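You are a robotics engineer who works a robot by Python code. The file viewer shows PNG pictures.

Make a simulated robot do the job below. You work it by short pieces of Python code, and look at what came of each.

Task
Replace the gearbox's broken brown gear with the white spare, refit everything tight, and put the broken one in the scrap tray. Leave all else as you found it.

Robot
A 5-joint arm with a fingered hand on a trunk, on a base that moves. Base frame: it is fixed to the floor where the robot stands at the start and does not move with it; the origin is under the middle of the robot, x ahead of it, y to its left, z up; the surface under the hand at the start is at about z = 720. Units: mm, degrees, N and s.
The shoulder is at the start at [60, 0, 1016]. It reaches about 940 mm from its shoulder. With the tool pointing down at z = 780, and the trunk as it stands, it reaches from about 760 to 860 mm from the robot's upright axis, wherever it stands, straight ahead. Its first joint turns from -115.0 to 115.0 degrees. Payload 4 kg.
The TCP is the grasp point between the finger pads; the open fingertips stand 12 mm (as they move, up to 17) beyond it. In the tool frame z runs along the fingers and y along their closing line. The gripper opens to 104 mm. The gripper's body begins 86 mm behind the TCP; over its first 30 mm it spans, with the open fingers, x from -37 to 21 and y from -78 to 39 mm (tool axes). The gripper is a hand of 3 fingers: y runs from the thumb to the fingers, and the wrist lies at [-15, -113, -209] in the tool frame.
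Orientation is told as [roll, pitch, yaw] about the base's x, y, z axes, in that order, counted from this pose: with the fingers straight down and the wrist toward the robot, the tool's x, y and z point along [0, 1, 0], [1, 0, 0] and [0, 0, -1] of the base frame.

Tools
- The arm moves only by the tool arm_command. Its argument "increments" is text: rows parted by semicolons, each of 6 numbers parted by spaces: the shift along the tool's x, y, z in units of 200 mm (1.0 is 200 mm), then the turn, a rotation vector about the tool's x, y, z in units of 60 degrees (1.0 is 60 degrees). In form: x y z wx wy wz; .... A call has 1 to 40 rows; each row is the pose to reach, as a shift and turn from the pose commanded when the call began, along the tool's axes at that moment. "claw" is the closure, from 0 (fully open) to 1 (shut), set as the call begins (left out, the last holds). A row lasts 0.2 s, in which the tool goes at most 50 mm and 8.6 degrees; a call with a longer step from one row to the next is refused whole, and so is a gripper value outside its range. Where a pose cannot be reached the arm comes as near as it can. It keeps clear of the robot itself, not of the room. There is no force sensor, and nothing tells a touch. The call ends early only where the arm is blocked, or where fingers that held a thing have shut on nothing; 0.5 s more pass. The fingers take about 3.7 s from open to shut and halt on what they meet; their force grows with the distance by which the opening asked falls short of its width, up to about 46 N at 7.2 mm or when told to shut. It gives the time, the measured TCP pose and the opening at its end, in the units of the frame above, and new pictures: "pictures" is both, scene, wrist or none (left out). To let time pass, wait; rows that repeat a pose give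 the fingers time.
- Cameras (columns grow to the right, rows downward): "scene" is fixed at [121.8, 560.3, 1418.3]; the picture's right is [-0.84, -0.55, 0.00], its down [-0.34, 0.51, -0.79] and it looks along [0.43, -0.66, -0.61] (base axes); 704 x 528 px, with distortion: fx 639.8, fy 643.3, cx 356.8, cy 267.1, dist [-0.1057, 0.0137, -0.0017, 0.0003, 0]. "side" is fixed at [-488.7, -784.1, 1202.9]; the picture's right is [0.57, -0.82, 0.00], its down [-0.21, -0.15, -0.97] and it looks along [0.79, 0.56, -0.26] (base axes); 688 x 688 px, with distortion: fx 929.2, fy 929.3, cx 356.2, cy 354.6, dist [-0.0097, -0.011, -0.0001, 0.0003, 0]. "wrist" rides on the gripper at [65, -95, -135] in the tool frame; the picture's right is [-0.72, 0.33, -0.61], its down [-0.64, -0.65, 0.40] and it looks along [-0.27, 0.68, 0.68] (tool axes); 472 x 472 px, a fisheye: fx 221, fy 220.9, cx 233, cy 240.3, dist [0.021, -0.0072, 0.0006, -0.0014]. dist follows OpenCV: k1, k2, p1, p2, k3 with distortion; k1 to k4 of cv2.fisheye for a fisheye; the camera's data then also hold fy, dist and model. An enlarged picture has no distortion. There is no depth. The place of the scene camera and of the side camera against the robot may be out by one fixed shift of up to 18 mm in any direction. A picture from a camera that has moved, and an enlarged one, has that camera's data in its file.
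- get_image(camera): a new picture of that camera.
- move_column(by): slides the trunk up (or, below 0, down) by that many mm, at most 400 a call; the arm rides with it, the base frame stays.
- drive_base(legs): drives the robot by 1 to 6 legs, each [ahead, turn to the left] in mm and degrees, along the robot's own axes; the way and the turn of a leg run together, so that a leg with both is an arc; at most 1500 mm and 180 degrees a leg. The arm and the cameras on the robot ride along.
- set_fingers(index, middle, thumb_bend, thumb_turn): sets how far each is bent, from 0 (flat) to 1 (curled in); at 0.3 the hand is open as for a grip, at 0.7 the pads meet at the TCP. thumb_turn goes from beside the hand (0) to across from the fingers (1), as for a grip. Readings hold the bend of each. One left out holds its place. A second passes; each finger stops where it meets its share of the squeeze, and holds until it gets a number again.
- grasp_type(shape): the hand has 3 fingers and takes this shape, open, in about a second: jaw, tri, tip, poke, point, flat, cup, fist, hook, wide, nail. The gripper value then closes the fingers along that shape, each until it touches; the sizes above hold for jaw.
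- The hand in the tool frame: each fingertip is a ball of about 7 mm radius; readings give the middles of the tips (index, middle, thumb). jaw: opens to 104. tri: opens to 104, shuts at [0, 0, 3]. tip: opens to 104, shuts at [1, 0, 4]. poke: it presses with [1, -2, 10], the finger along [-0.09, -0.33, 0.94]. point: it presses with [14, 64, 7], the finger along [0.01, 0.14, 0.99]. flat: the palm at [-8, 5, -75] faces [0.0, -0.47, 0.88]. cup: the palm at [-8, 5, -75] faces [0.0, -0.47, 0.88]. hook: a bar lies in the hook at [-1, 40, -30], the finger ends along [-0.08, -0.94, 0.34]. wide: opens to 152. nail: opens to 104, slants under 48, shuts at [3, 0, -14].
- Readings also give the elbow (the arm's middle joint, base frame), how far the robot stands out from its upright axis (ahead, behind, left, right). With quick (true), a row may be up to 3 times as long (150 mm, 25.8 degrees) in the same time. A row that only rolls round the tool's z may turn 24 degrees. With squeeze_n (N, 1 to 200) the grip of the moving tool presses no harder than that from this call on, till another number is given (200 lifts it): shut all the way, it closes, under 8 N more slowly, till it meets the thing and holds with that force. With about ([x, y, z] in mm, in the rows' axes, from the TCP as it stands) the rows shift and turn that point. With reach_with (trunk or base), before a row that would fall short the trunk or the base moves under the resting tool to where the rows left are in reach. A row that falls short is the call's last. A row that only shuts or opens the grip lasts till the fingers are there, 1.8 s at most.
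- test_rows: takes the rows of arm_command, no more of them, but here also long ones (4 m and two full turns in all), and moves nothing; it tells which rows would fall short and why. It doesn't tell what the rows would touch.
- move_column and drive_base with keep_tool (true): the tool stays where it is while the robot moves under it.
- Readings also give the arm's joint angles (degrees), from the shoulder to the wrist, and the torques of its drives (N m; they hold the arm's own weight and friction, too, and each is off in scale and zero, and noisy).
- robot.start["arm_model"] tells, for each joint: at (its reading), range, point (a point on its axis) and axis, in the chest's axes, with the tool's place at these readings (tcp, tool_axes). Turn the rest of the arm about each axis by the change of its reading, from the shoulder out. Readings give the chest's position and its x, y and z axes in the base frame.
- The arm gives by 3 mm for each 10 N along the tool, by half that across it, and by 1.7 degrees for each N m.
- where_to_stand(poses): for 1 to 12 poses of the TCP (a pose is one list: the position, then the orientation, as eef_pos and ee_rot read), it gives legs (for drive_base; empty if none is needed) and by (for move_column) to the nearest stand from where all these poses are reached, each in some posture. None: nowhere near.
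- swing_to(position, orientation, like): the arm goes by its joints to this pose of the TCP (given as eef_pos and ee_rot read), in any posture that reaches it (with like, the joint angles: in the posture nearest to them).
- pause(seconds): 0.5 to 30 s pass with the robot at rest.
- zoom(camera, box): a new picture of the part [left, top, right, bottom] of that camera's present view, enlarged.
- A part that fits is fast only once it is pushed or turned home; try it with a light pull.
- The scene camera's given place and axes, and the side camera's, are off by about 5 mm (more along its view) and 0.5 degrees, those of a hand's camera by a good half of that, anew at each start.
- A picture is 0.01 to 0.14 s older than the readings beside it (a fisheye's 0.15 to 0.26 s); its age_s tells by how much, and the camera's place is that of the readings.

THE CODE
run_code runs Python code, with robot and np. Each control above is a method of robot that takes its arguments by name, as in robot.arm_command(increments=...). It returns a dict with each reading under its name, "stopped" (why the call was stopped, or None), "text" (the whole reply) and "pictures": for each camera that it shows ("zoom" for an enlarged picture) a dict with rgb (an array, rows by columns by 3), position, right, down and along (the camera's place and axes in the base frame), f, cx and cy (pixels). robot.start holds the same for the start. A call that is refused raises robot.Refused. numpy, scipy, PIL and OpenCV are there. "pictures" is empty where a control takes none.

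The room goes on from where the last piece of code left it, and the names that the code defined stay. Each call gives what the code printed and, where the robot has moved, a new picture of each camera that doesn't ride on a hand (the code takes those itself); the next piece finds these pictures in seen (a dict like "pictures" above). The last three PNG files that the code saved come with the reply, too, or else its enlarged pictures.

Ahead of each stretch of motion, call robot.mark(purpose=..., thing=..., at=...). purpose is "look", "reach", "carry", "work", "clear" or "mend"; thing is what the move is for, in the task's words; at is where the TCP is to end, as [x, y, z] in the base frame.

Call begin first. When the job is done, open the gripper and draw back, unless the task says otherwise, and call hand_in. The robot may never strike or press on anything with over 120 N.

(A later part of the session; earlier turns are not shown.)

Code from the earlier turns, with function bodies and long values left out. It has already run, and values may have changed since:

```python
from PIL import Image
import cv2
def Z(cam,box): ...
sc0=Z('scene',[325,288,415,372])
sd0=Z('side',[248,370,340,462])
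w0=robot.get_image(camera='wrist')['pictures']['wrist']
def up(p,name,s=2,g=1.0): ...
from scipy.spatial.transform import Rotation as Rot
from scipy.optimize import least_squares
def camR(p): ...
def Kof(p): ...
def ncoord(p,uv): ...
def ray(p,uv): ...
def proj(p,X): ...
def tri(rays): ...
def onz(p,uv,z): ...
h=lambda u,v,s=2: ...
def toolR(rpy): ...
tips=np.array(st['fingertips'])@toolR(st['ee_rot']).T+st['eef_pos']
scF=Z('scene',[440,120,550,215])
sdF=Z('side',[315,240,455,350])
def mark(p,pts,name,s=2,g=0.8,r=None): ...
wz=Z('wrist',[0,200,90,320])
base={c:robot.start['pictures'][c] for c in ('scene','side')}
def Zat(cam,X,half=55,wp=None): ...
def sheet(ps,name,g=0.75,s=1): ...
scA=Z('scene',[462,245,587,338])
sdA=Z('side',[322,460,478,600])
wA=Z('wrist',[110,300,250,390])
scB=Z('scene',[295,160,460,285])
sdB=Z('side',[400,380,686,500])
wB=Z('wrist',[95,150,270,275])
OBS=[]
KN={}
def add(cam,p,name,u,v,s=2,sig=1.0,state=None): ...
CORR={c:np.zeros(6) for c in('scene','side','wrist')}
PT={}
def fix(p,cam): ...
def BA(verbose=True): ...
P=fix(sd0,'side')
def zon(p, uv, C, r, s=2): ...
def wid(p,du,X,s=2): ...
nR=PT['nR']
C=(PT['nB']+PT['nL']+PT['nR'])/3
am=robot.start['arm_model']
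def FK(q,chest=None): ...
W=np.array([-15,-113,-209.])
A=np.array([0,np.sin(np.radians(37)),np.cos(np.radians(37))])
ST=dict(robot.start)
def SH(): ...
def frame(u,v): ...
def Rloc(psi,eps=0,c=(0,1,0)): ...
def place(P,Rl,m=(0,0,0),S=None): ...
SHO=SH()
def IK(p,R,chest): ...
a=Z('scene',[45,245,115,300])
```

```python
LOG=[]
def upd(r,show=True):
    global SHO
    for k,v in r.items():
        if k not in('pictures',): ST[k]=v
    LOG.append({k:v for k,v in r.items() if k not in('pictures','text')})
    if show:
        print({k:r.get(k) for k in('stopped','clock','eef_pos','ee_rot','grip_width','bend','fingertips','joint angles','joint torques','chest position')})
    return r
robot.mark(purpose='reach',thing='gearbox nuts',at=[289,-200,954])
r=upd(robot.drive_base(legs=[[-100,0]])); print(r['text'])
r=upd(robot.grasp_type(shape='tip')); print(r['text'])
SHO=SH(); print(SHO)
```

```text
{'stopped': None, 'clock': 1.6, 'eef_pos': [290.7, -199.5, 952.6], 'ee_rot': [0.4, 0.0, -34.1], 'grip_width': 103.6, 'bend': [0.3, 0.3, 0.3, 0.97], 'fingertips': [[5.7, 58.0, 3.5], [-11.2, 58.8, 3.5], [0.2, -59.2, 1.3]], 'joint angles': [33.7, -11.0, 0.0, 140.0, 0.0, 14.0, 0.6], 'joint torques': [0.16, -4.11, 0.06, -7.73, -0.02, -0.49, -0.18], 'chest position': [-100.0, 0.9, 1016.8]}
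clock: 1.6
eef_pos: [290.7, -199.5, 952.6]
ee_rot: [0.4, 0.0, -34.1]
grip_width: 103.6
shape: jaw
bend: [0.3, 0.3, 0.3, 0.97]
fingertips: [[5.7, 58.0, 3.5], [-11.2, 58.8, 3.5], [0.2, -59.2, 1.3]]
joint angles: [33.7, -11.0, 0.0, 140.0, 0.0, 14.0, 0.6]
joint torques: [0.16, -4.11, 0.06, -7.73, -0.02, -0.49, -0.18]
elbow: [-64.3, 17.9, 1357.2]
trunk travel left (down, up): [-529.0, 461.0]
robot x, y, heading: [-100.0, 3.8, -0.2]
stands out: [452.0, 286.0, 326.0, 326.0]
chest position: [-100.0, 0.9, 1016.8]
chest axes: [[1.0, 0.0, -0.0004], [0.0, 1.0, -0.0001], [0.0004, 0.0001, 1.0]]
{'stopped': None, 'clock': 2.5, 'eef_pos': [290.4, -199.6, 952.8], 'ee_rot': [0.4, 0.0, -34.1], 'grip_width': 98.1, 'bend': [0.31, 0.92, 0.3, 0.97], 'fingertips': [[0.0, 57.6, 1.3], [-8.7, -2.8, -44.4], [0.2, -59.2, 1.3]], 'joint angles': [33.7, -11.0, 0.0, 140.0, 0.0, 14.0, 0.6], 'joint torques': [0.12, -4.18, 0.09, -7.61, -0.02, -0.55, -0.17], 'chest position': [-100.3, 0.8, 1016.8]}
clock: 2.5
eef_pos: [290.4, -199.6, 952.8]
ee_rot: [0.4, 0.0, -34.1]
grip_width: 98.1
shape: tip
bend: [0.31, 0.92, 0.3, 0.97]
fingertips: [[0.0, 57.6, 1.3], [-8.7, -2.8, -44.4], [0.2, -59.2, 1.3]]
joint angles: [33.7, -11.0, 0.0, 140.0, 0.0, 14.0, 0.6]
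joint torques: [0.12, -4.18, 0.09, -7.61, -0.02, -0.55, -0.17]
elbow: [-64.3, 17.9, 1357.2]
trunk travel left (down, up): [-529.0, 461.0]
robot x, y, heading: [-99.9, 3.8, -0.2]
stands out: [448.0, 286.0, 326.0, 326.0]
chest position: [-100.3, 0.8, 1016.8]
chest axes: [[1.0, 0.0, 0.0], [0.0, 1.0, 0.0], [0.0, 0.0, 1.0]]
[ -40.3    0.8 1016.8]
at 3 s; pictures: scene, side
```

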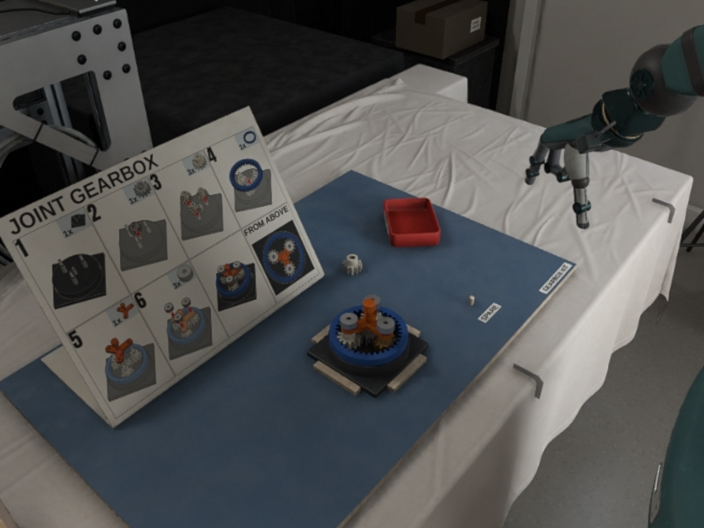

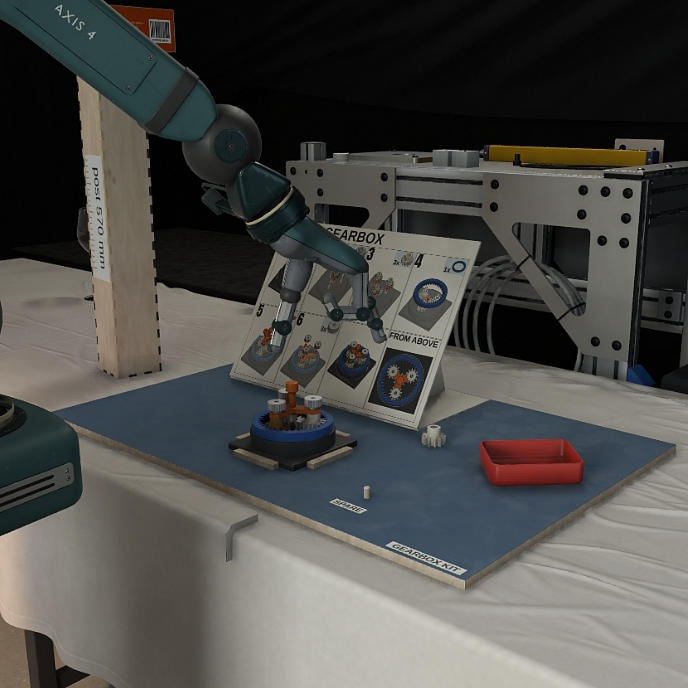

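```python
def cur(): return np.array(ST['eef_pos'],float),toolR(ST['ee_rot'])
def tipsW():
    p,R=cur(); return np.array(ST['fingertips'])@R.T+p
def ZC(cam,X,half=55):
    if cam=='wrist':
        wp=robot.get_image(camera='wrist')['pictures']['wrist']; return Zat(cam,X,half,fix(wp,cam))
    p=fix(base[cam],cam); u,v=proj(p,X)[0]; H,Wd=p['rgb'].shape[:2]; hw=half; hh=half*H/Wd
    u=min(max(u,hw),Wd-hw); v=min(max(v,hh),H-hh); return Z(cam,[u-hw,v-hh,u+hw,v+hh])
t1=tipsW(); p,R=cur()
sc1=ZC('scene',p+[0,0,30],60); sd1=ZC('side',p+[0,0,50],75)
mark(fix(sc1,'scene'),t1,'a.png',r=7); mark(fix(sd1,'side'),t1,'b.png',r=7)
```

```text
at 5 s; pictures: a.png, b.png
```

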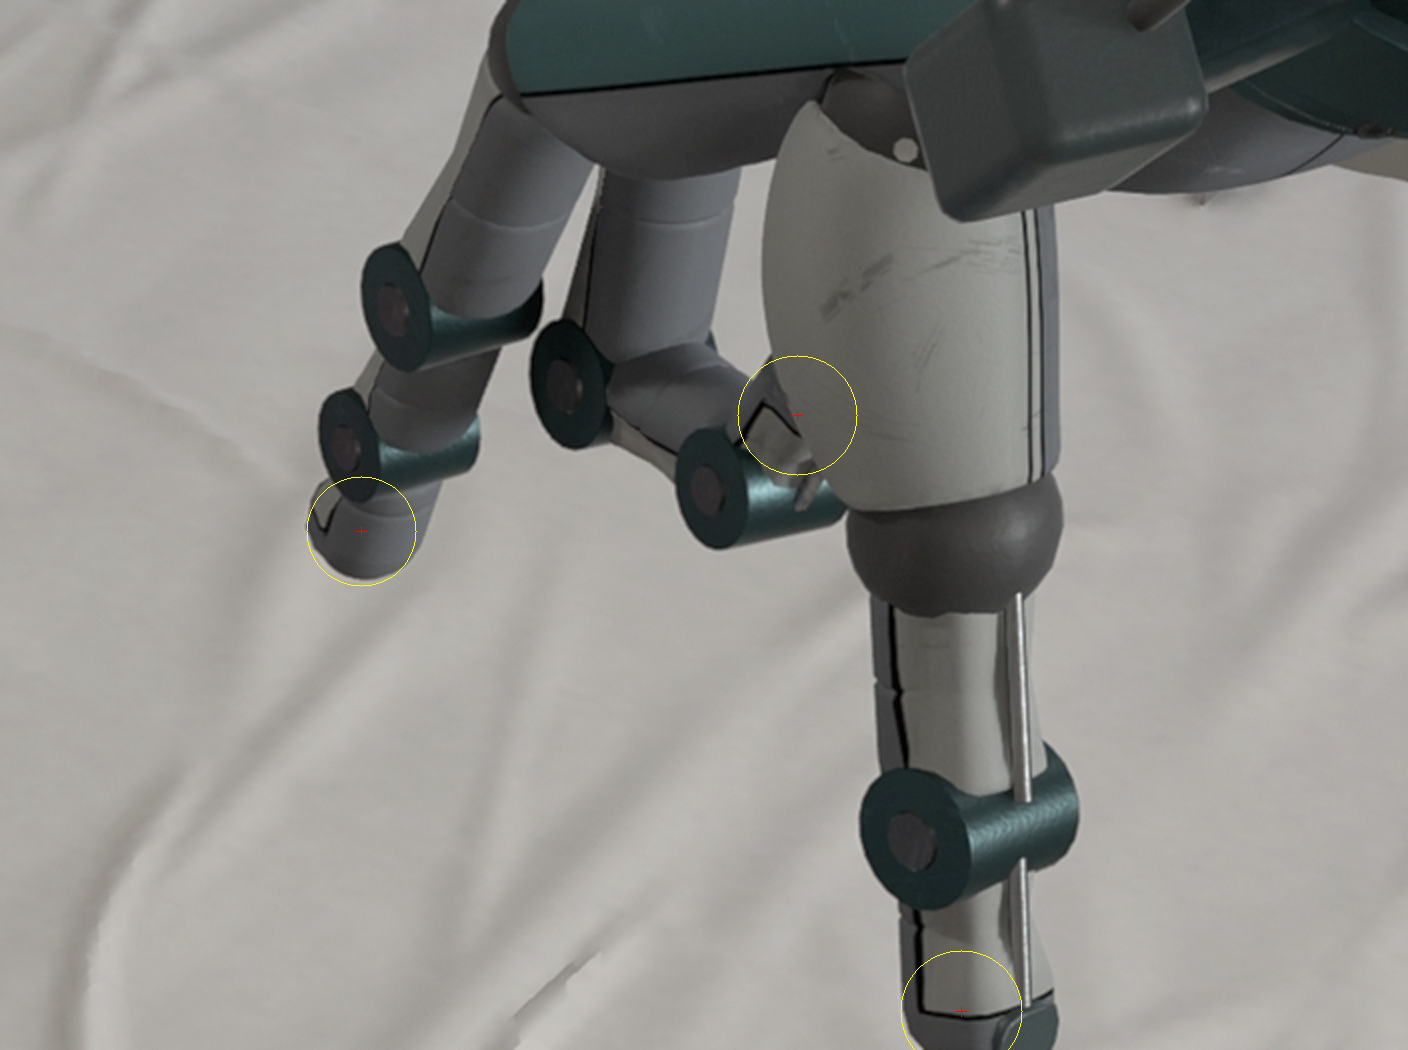

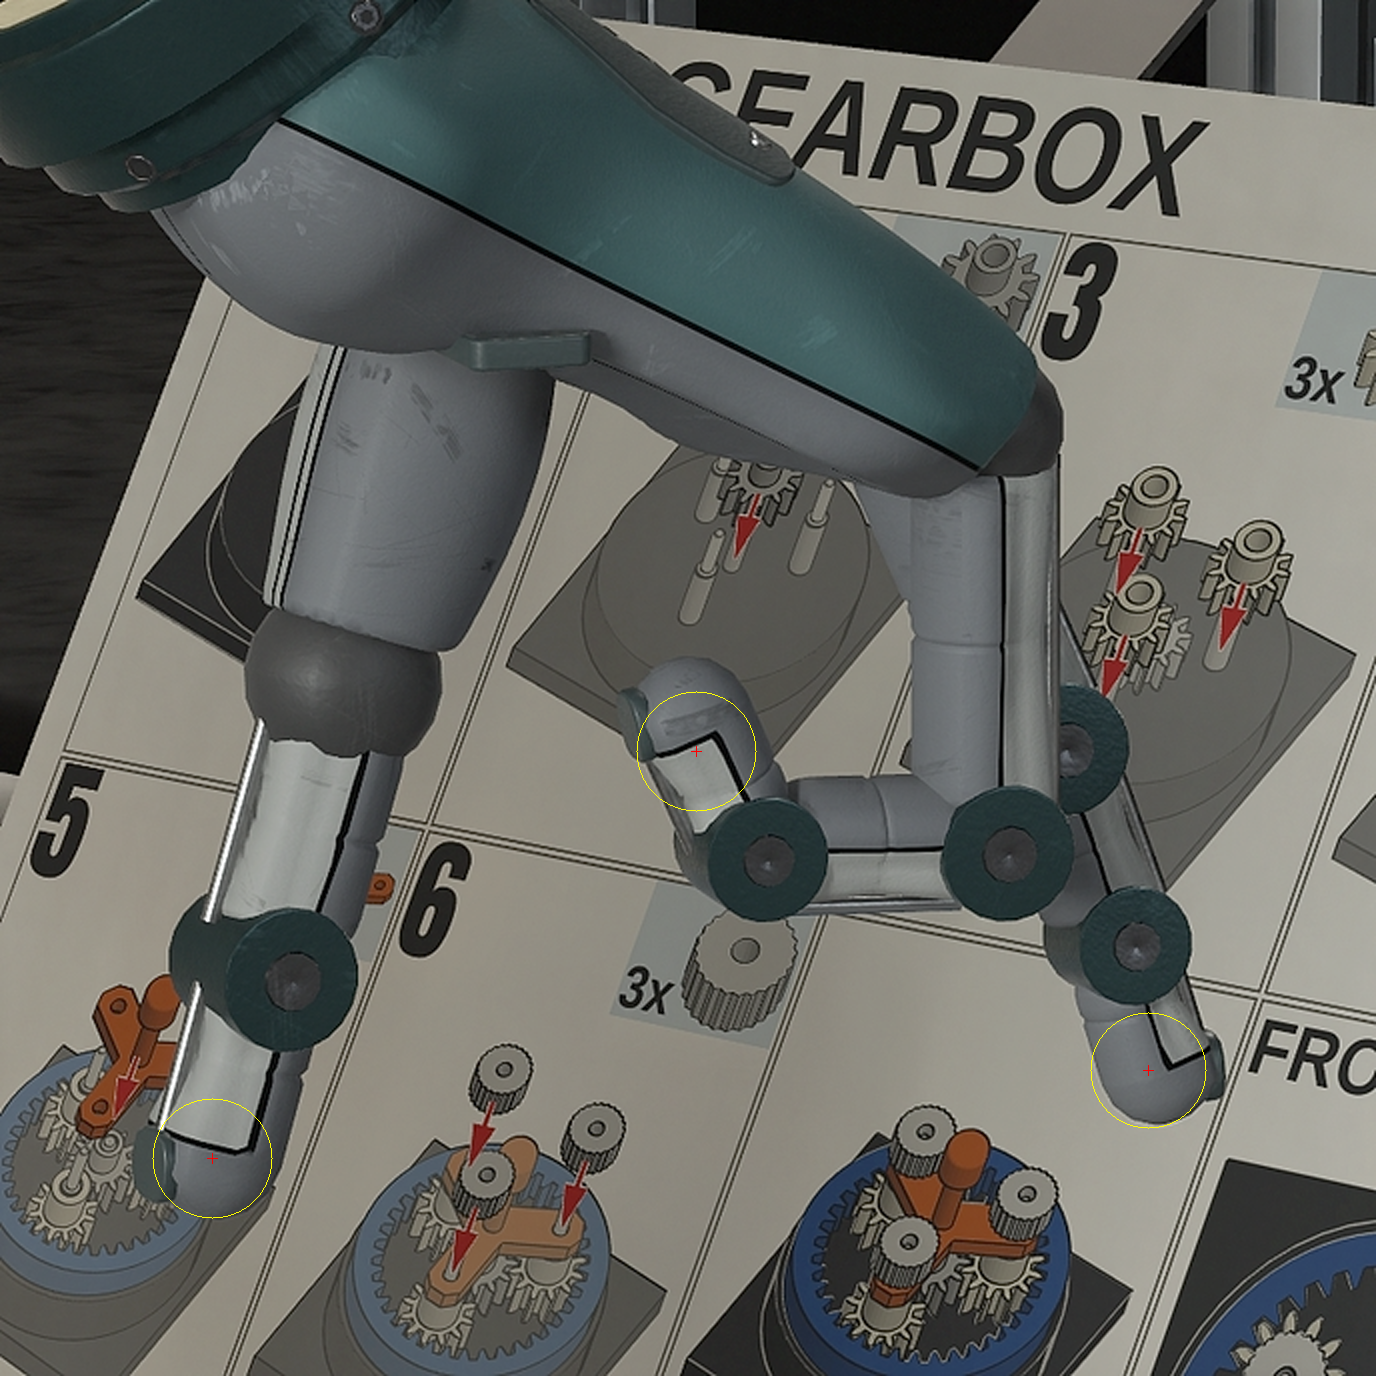

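```python
add('scene',sc1,'t1_0',366,525,sig=4);add('side',sd1,'t1_0',1150,1066,sig=3);add('side',sd1,'t1_2',216,1157,sig=3)
KN['t1_0']=(t1[0],1.0);KN['t1_2']=(t1[2],1.0)
CMD=list(cur())
M=np.array([0,0,5.])       # pinch point in the tool frame
NOW=np.r_[CMD[0]+CMD[1]@M,-0.45,0]   # pinch point, psi, eps
def pose(s): return place(s[:3],Rloc(s[3],s[4]),M)
def rows_of(poses):
    p0,Rr=CMD
    return '; '.join(' '.join('%.5f'%v for v in np.r_[Rr.T@(p-p0)/200,np.degrees(Rot.from_matrix(Rr.T@R).as_rotvec())/60]) for p,R in poses)
def plan(way,v=150,w=35,rad=15,ease=True):
    # way: list of [x,y,z,psi,eps]; rounded corners, eased speed
    pts=[NOW.copy()]+[np.r_[q,np.zeros(5-len(q))] for q in way]
    sc=np.array([1,1,1,v/w*1.6,v/w]); out=[pts[0]]
    for i in range(1,len(pts)-1):
        a,b,c=pts[i-1:i+2]; la=np.linalg.norm((b-a)[:3]);lc=np.linalg.norm((c-b)[:3])
        fa=min(.5,rad/max(la,1e-6));fc=min(.5,rad/max(lc,1e-6)); a2=b+(a-b)*fa;c2=b+(c-b)*fc
        out+=[(1-t)**2*a2+2*t*(1-t)*b+t*t*c2 for t in np.linspace(0,1,9)]
    out=np.array(out+[pts[-1]]); L=np.r_[0,np.cumsum(np.linalg.norm(np.diff(out,axis=0)*sc,axis=1))]
    n=int(min(40,max(1,np.ceil(L[-1]/v/.2*(1.35 if ease else 1)))))
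    t=np.arange(1,n+1)/n; s=(0.3*t+0.7*(3*t*t-2*t**3)) if ease else t
    return np.array([np.interp(s*L[-1],L,out[:,k]) for k in range(5)]).T
def pinch():
    t=tipsW(); return (t[0]+t[2])/2
def run(states,claw=None,sq=None,show=True,test=False):
    global NOW
    ps=[pose(s) for s in states]; txt=rows_of(ps)
    if test: print(robot.test_rows(increments=txt)['text']); return
    kw={}
    if claw is not None: kw['claw']=float(claw)
    if sq is not None: kw['squeeze_n']=sq
    r=upd(robot.arm_command(increments=txt,**kw),False)
    CMD[:]=ps[-1]; NOW=np.array(states[-1],float)
    p,R=cur()
    if show or r['stopped']:
        print('t',r['clock'],'stop',r['stopped'],'err',p-CMD[0],np.degrees(Rot.from_matrix(R@CMD[1].T).as_rotvec()),'w',r['grip_width'],'pinch',pinch(),'tips',r['fingertips'][0],r['fingertips'][2],'tq',[r['joint torques'][i] for i in(0,1,3,5,6)])
    if r['stopped']: print(r['text']); raise RuntimeError('stopped')
    return r
def go(way,claw=None,sq=None,show=True,test=False,**k): return run(plan(way,**k),claw,sq,show,test)
nR=PT['nR']
way=[[nR[0]-10,nR[1]-10,880,-22],[nR[0],nR[1],835,-25]]
go(way,test=True,rad=60)
robot.mark(purpose='reach',thing='right nut of the gearbox',at=[float(nR[0]),float(nR[1]),808])
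r=go(way,claw=.62,rad=60); print(r['text'])
```

```text
every row is in reach
fingertips at the last pose, as now bent (base frame): [[523.0, -66.0, 838.0], [456.0, -55.0, 881.0], [423.0, -3.0, 838.0]]
t 10.8 stop None err [-0.73  0.21 -1.08] [-0.23  0.15  0.03] w 39.2 pinch [473.73 -33.14 835.53] tips [0.2, 26.5, 3.3] [-0.6, -28.3, 3.1] tq [-0.16, -12.37, -5.39, -0.71, -0.12]
clock: 10.8
eef_pos: [474.0, -34.4, 838.6]
ee_rot: [20.3, 0.0, -32.4]
grip_width: 39.2
shape: tip
bend: [0.54, 0.93, 0.55, 1.0]
fingertips: [[0.2, 26.5, 3.3], [-9.6, -4.3, -47.3], [-0.6, -28.3, 3.1]]
joint angles: [7.4, 21.9, 0.0, 127.4, 0.0, -10.9, 31.7]
joint torques: [-0.16, -12.37, 0.06, -5.39, 0.02, -0.71, -0.12]
elbow: [118.9, -20.3, 1319.1]
joints allow a turn about the tool's z of: [0.0, 0.0]
trunk travel left (down, up): [-529.0, 461.0]
robot x, y, heading: [-99.9, 3.8, -0.2]
stands out: [616.0, 286.0, 326.0, 326.0]
chest position: [-100.2, 0.9, 1016.8]
chest axes: [[1.0, 0.0, -0.0001], [0.0, 1.0, -0.0001], [0.0001, 0.0001, 1.0]]
at 11 s; pictures: scene, side
```

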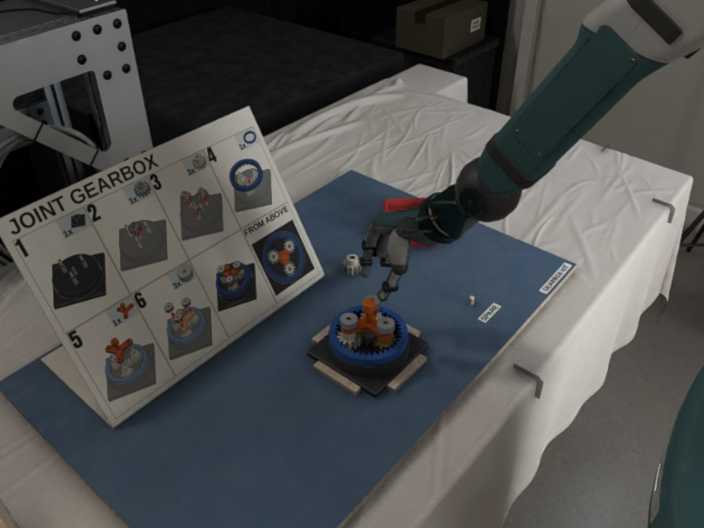

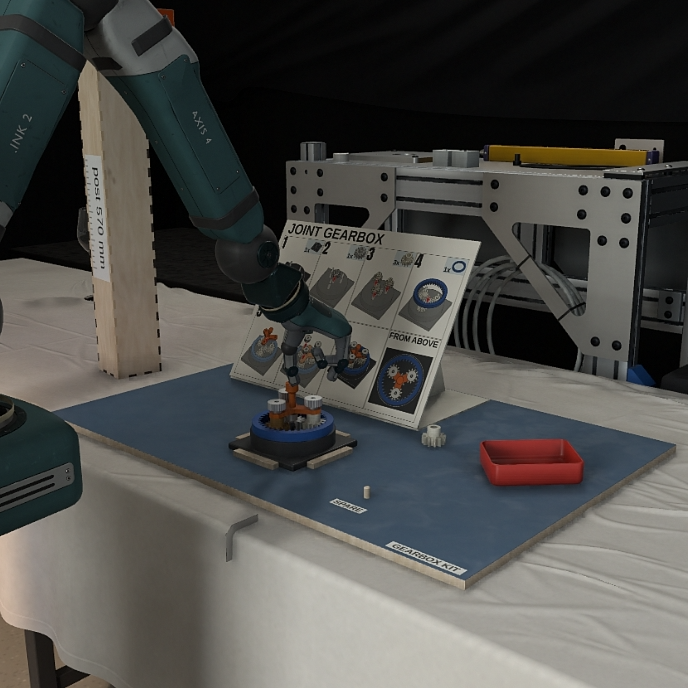

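```python
t2=tipsW(); p,R=cur(); pose2=(p,R)
sc2=ZC('scene',p+[0,0,10],60); sd2=ZC('side',p+[0,0,10],57); w2=ZC('wrist',C,70)
pts=list(t2)+[PT[k] for k in('nB','nL','nR')]
mark(fix(sc2,'scene'),pts,'a.png',r=7); mark(fix(sd2,'side'),pts,'b.png',r=7); mark(fix(w2,'wrist'),pts,'c.png',s=3,r=7)
```

```text
at 11 s; pictures: a.png, b.png, c.png
```

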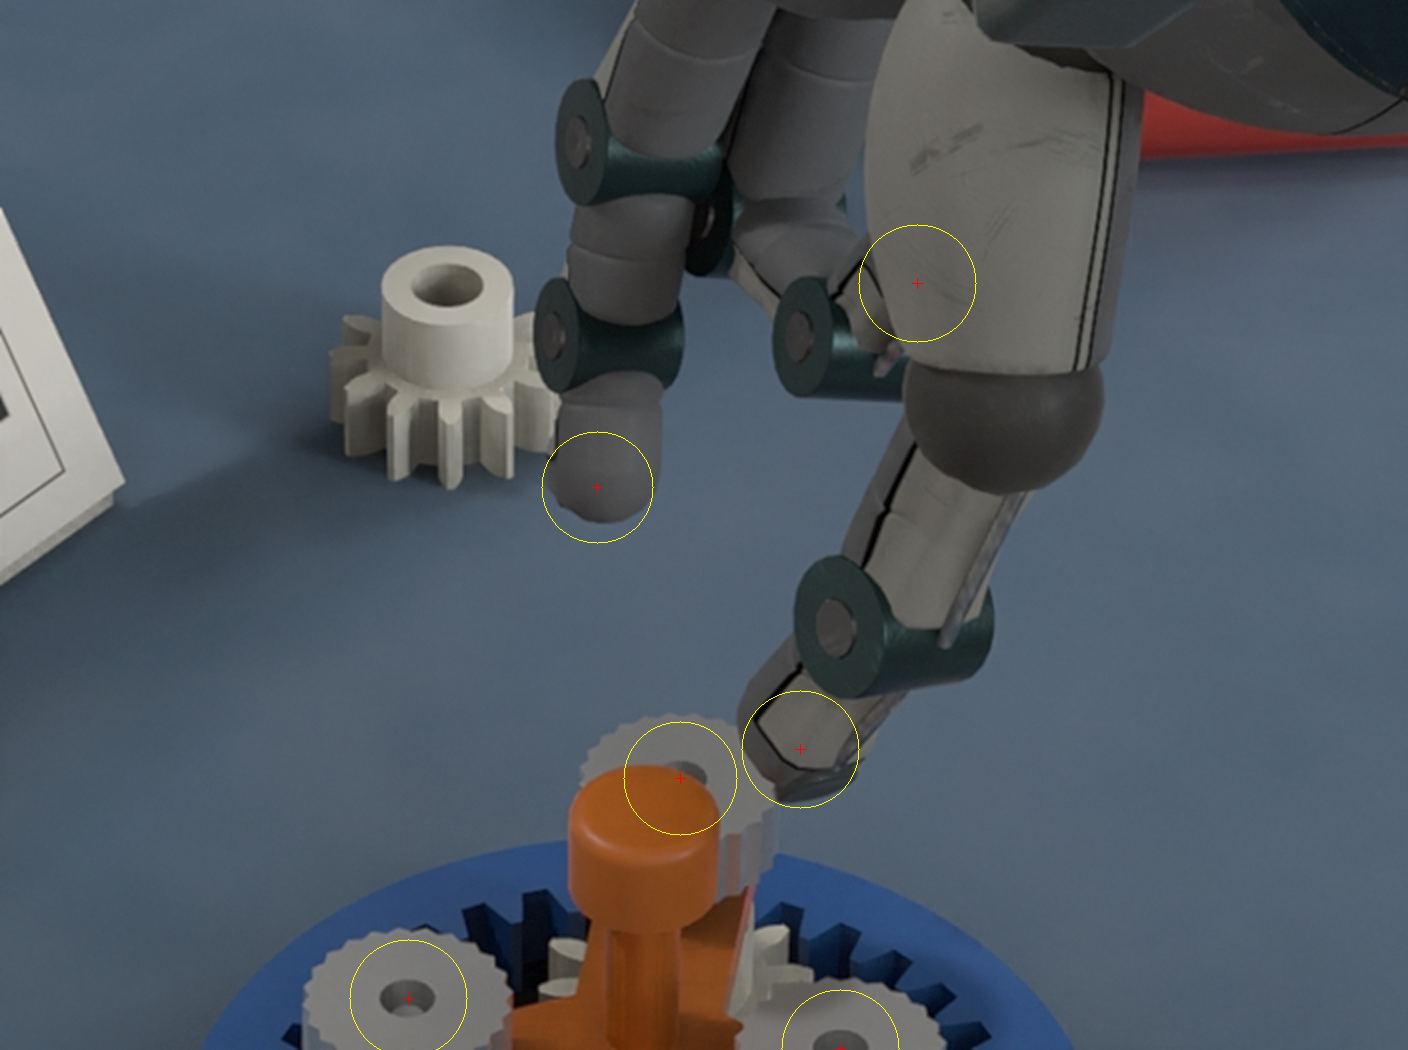

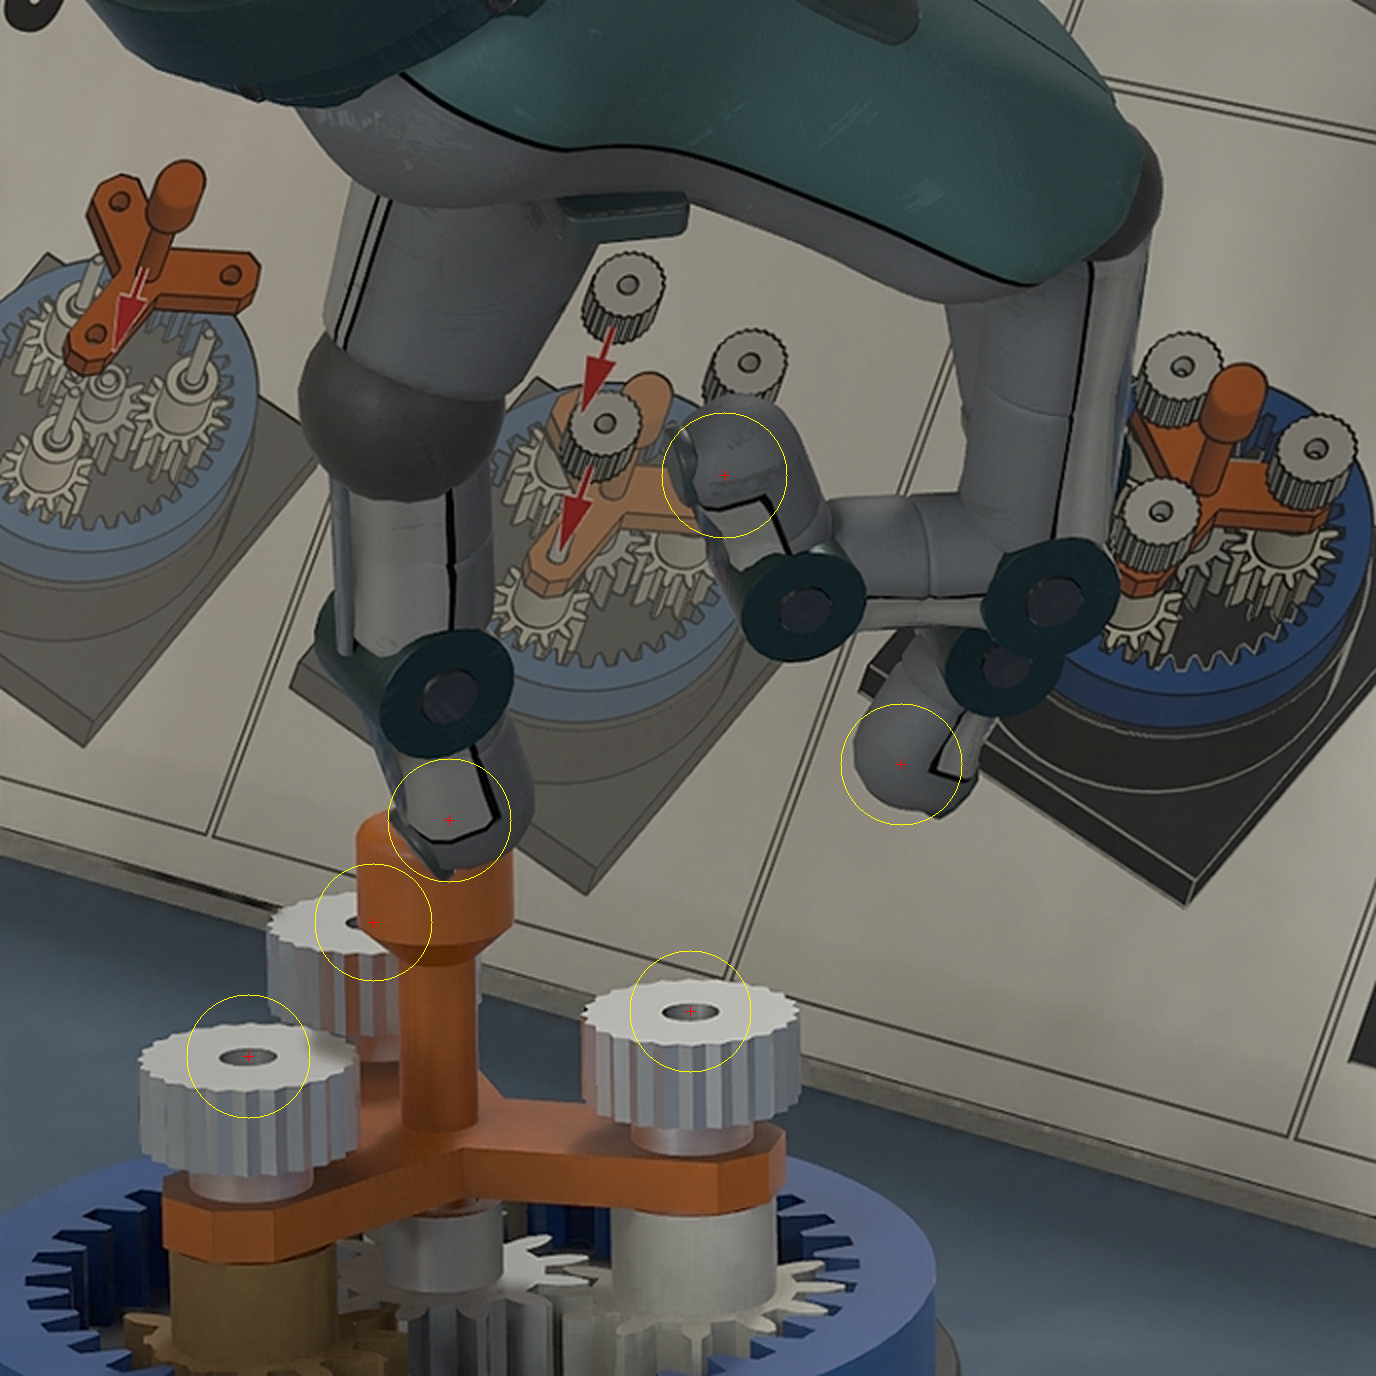

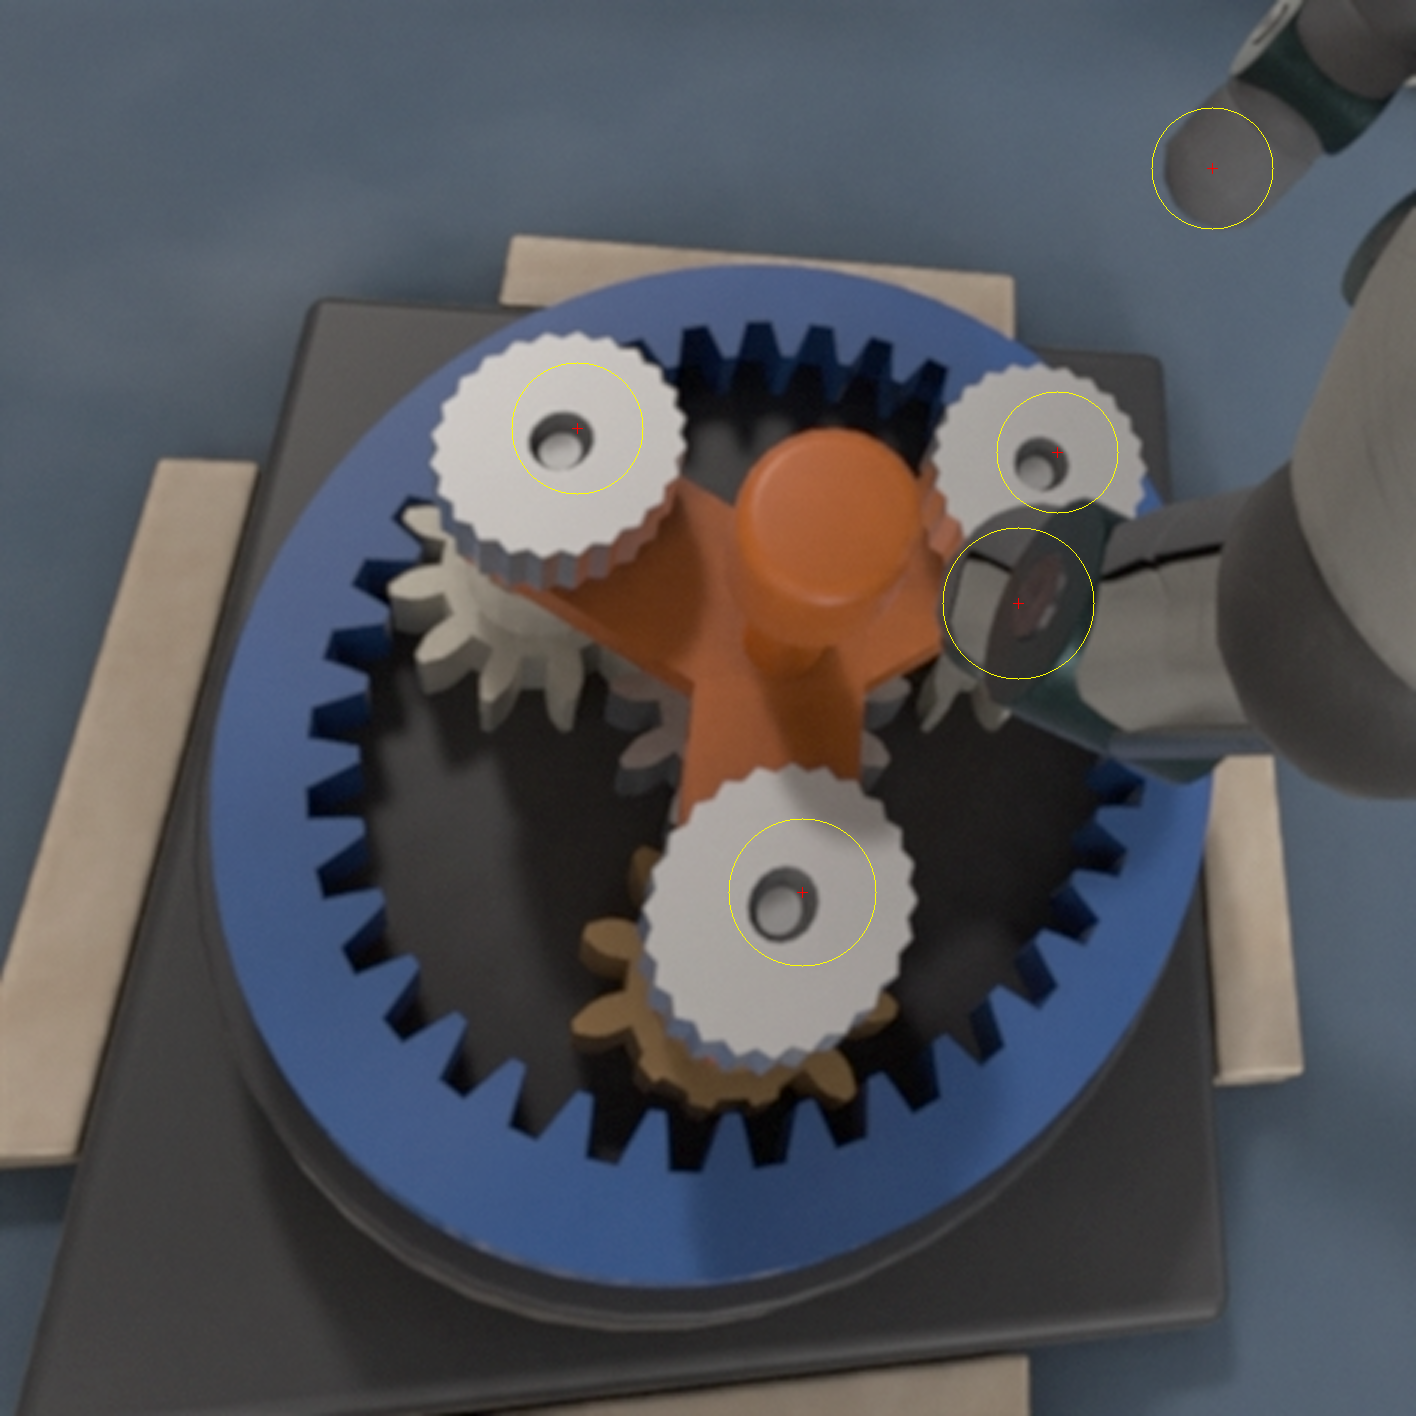

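```python
add('wrist',w2,'nB',783,904,s=3,sig=.7);add('wrist',w2,'nL',561,441,s=3,sig=.7);add('wrist',w2,'nR',1041,464,s=3,sig=.7)
KN['t2_0']=(t2[0],.7);KN['t2_2']=(t2[2],1.0)
add('wrist',w2,'t2_0',1221,168,s=3,sig=1);add('scene',sc2,'t2_0',607,470,sig=2);add('side',sd2,'t2_0',909,753,sig=2)
add('scene',sc2,'t2_2',803,736,sig=4);add('side',sd2,'t2_2',463,808,sig=4)
BA()
C=(PT['nB']+PT['nL']+PT['nR'])/3;print('C',C,[np.linalg.norm(PT[k]-C) for k in('nB','nL','nR')])
# hand geometry in the tool frame, from the knuckle discs
def intool(pic,cam,uv,x,ps):
    o,d=ray(fix(pic,cam),h(*uv)); o=ps[1].T@(o-ps[0]); d=ps[1].T@d; return o+d*(x-o[0])/d[0]
for n,uv,x in [('thumb IP',(449,698),-9),('mid DIP',(805,607),-18),('mid PIP',(1054,600),-18),('idx DIP',(1006,664),-7),('thumb MP',(402,410),0)]: print(n,intool(sd2,'side',uv,x,pose2))
for n,uv,x in [('thumb IP',(836,627),10),('mid DIP',(799,336),-2),('idx DIP',(553,333),11),('idx PIP',(578,141),15),('thumb MP',(1003,400),0)]: print(n,intool(sc2,'scene',uv,x,pose2))
```

```text
{'scene': array([ 9.32, 13.9 , -5.8 , -0.01, -0.12, -0.07]), 'side': array([ 4.25,  0.72, -6.68, -0.08, -0.26, -0.04]), 'wrist': array([ 1.68, -0.04, -1.17,  0.15, -0.05, -0.22])}
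rms 0.36422477698633754
bk [631.21 -99.46 753.25] [0.96 0.68 0.86] 
m1 [ 357.67 -158.45  731.83] [0.62 0.58 0.74] 
m2 [ 352.28 -208.64  731.76] [0.67 0.63 0.75] 
m3 [ 338.06 -207.2   731.83] [0.66 0.62 0.74] 
m4 [ 343.61 -157.08  731.78] [0.62 0.59 0.74] 
m5 [ 301.26 -278.48  731.8 ] [0.76 0.71 0.76] 
m6 [ 290.22 -378.4   731.87] [0.92 0.88 0.78] 
m7 [ 276.23 -376.94  731.89] [0.93 0.88 0.79] 
m8 [ 287.08 -277.05  731.85] [0.77 0.72 0.76] 
mFR [ 788.41 -442.86  731.74] [1.88 1.35 0.8 ] 
nB [433.42  -0.51 807.28] [0.53 0.52 0.63] 
nL [480.91  20.34 807.27] [0.59 0.54 0.65] 
nR [475.35 -31.31 807.3 ] [0.56 0.52 0.63] 
peg [ 382.93 -186.6   745.61] [0.63 0.6  0.72] 
spare [ 593.93 -156.35  756.14] [0.92 0.69 0.84] 
t0_0 [ 440.82 -227.57  950.81] [0.71 0.73 0.64] [0.58 0.6  0.47]
t0_1 [ 431.89 -242.59  949.72] [0.65 0.66 0.64] [ 0.47  0.03 -0.51]
t0_2 [ 339.94 -166.87  951.28] [0.66 0.69 0.73] [-0.15  0.17 -1.22]
t1_0 [ 337.97 -232.27  951.64] [0.73 0.75 0.65] [-0.13 -0.38  0.14]
t1_2 [ 241.48 -166.35  951.16] [0.87 0.83 0.74] [-0.02 -0.11 -0.34]
t2_0 [496.93 -47.58 835.95] [0.54 0.51 0.58] [-0.16 -0.1   0.38]
t2_2 [450.41 -18.56 835.44] [0.71 0.73 0.72] [ 0.03  0.24 -0.05]
C [463.23  -3.82 807.28] [np.float64(29.989349721718888), np.float64(29.94759370921841), np.float64(30.036982087688948)]
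thumb IP [ -9.   -34.95 -19.44]
mid DIP [-18.     2.47 -33.41]
mid PIP [-18.    32.61 -30.53]
idx DIP [ -7.    33.02 -13.85]
thumb MP [  0.   -40.78 -52.92]
thumb IP [ 10.   -39.33 -19.63]
mid DIP [ -2.     3.09 -32.41]
idx DIP [ 11.    32.22 -12.81]
idx PIP [ 15.    36.09 -37.99]
thumb MP [ -0.   -39.2  -51.64]
at 11 s; pictures: none, as the robot has not moved
```

```python
def sync():
    # take over the measured position as the commanded one (in free air only)
    global NOW
    CMD[0]=cur()[0]; NOW[:3]=CMD[0]+CMD[1]@M
M=np.array([-0.1,-0.9,3.0]); sync()
nR=PT['nR'].copy();nL=PT['nL'].copy();nB=PT['nB'].copy(); ZN=802.3
robot.mark(purpose='reach',thing='right nut of the gearbox',at=[float(nR[0]),float(nR[1]),805])
go([[nR[0]-.5,nR[1]-1.5,818,-21],[nR[0],nR[1],ZN,-22]],claw=.67,v=60)
run([NOW.copy()],claw=1,sq=15)
BOX={'scene':[325,280,415,364],'side':[248,360,340,452]}
def look(name='a.png',wr=True,X=None,half=60,s=1):
    a=Z('scene',BOX['scene']);b=Z('side',BOX['side']); ps=[a,b]
    if wr: ps.append(ZC('wrist',C if X is None else X,half))
    sheet(ps,name,s=s); return ps
L1=look()
```

```text
t 12.2 stop None err [-1.54 -1.34  0.31] [-0.28  0.38  0.2 ] w 30.6 pinch [474.5  -32.81 802.1 ] tips [0.2, 24.9, 3.7] [-0.3, -25.3, 3.4] tq [-0.15, -12.48, -5.61, -0.7, -0.1]
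t 13.5 stop None err [-1.54 -1.24 -0.09] [-0.28  0.38  0.2 ] w 19.0 pinch [474.9  -32.4  802.37] tips [0.7, 16.7, 3.7] [0.5, -16.7, 2.4] tq [0.13, -13.58, -6.42, -0.91, -0.11]
at 14 s; pictures: scene, side, a.png
```

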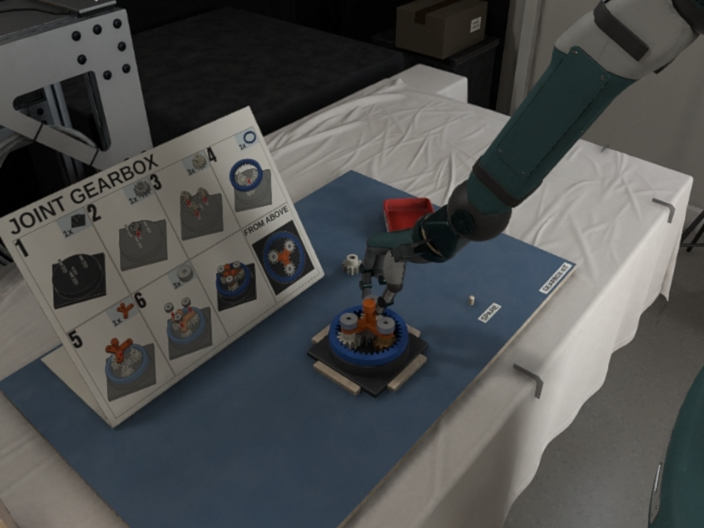

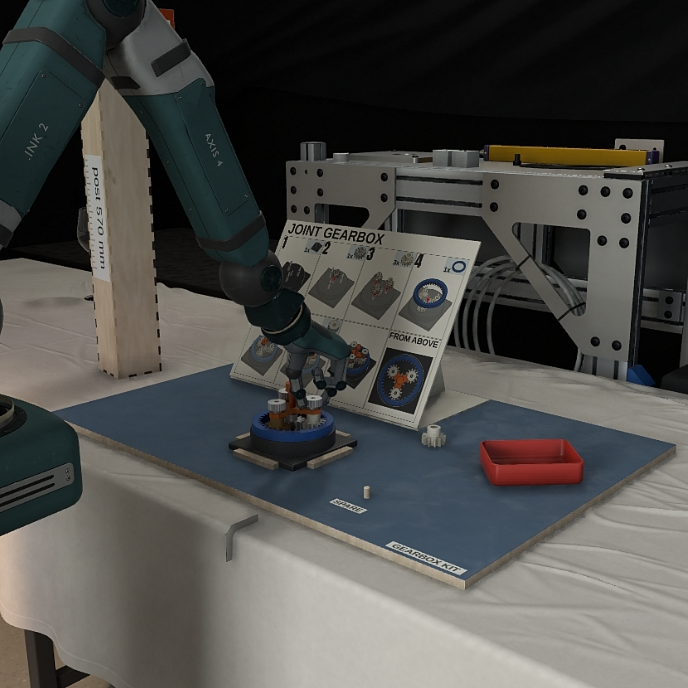

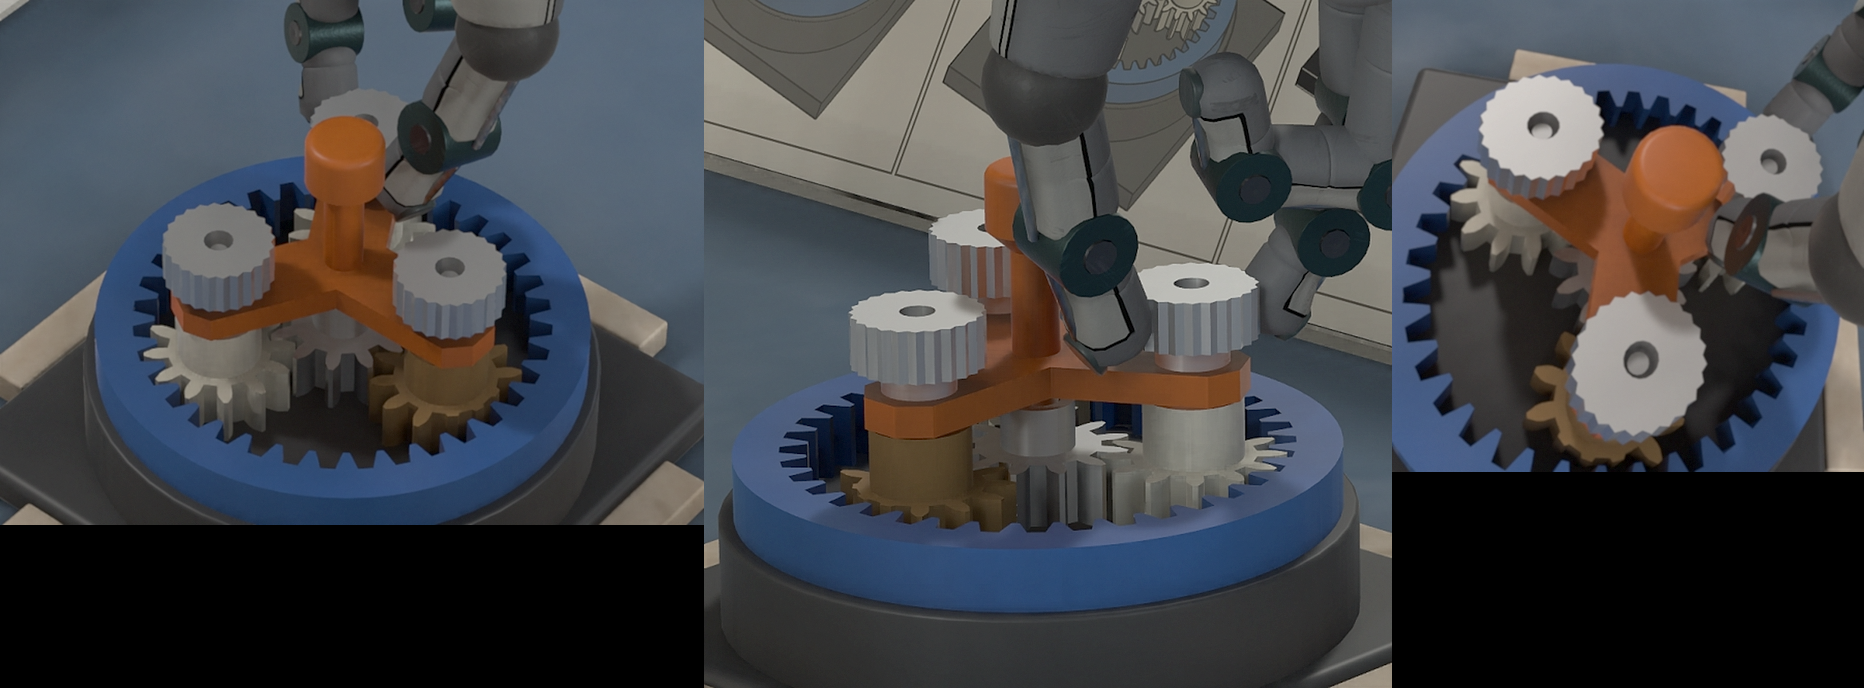

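```python
def circ(c,r,z=None,n=48):
    t=np.linspace(0,2*np.pi,n+1); return np.c_[c[0]+r*np.cos(t),c[1]+r*np.sin(t),np.full(n+1,c[2] if z is None else z)]
def crop(p,cam,X,mm=30,size=620,pts=(),curves=(),balls=(),g=.7):
    q=fix(p,cam); X=np.array(X,float)
    # virtual camera looking straight at X, upright
    d=X-q['position']; D=np.linalg.norm(d); d/=D; rt=np.cross(d,[0,0,1.]); rt/=np.linalg.norm(rt); dn=np.cross(d,rt)
    v=dict(position=q['position'],right=rt,down=dn,along=d,f=size/2/mm*D,cx=(size-1)/2,cy=(size-1)/2)
    H=Kof(v)@camR(v).T@camR(q)@np.linalg.inv(Kof(q))
    im=cv2.warpPerspective((np.clip((p['rgb']/255.)**g,0,1)*255).astype(np.uint8),H,(size,size),flags=cv2.INTER_CUBIC)
    v['clean']=im.copy()
    for Y in pts: cv2.drawMarker(im,tuple(int(round(a)) for a in proj(v,Y)[0]),(255,0,0),cv2.MARKER_CROSS,10,1)
    for cu in curves: cv2.polylines(im,[np.round(proj(v,cu)*16).astype(np.int32)],False,(0,255,0),1,cv2.LINE_AA,4)
    for Y in balls:
        c=tuple(int(round(a)) for a in proj(v,Y)[0]); cv2.circle(im,c,int(7*v['f']/np.linalg.norm(Y-v['position'])),(255,255,0),1);cv2.drawMarker(im,c,(255,255,0),cv2.MARKER_CROSS,6,1)
    v['rgb']=im; return v
def view3(X,mm=30,name='a.png',cams=('scene','side','wrist'),size=620,**k):
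    X=np.array(X,float); vs=[]
    for cam in cams:
        half={'scene':max(45,mm*.9),'side':max(45,mm*.8),'wrist':max(30,mm*1.75)}[cam]
        raw=ZC(cam,X,half); v=crop(raw,cam,X,mm,size=size,**k); v['raw']=raw; v['cam']=cam; vs.append(v)
    if name: Image.fromarray(np.hstack([v['rgb'] for v in vs])).save(name)
    return vs
V=view3([*nR[:2],803],balls=tipsW()[[0,2]],curves=[circ(nR,12.5),circ(nR,3.3)])
```

```text
at 14 s; pictures: a.png
```

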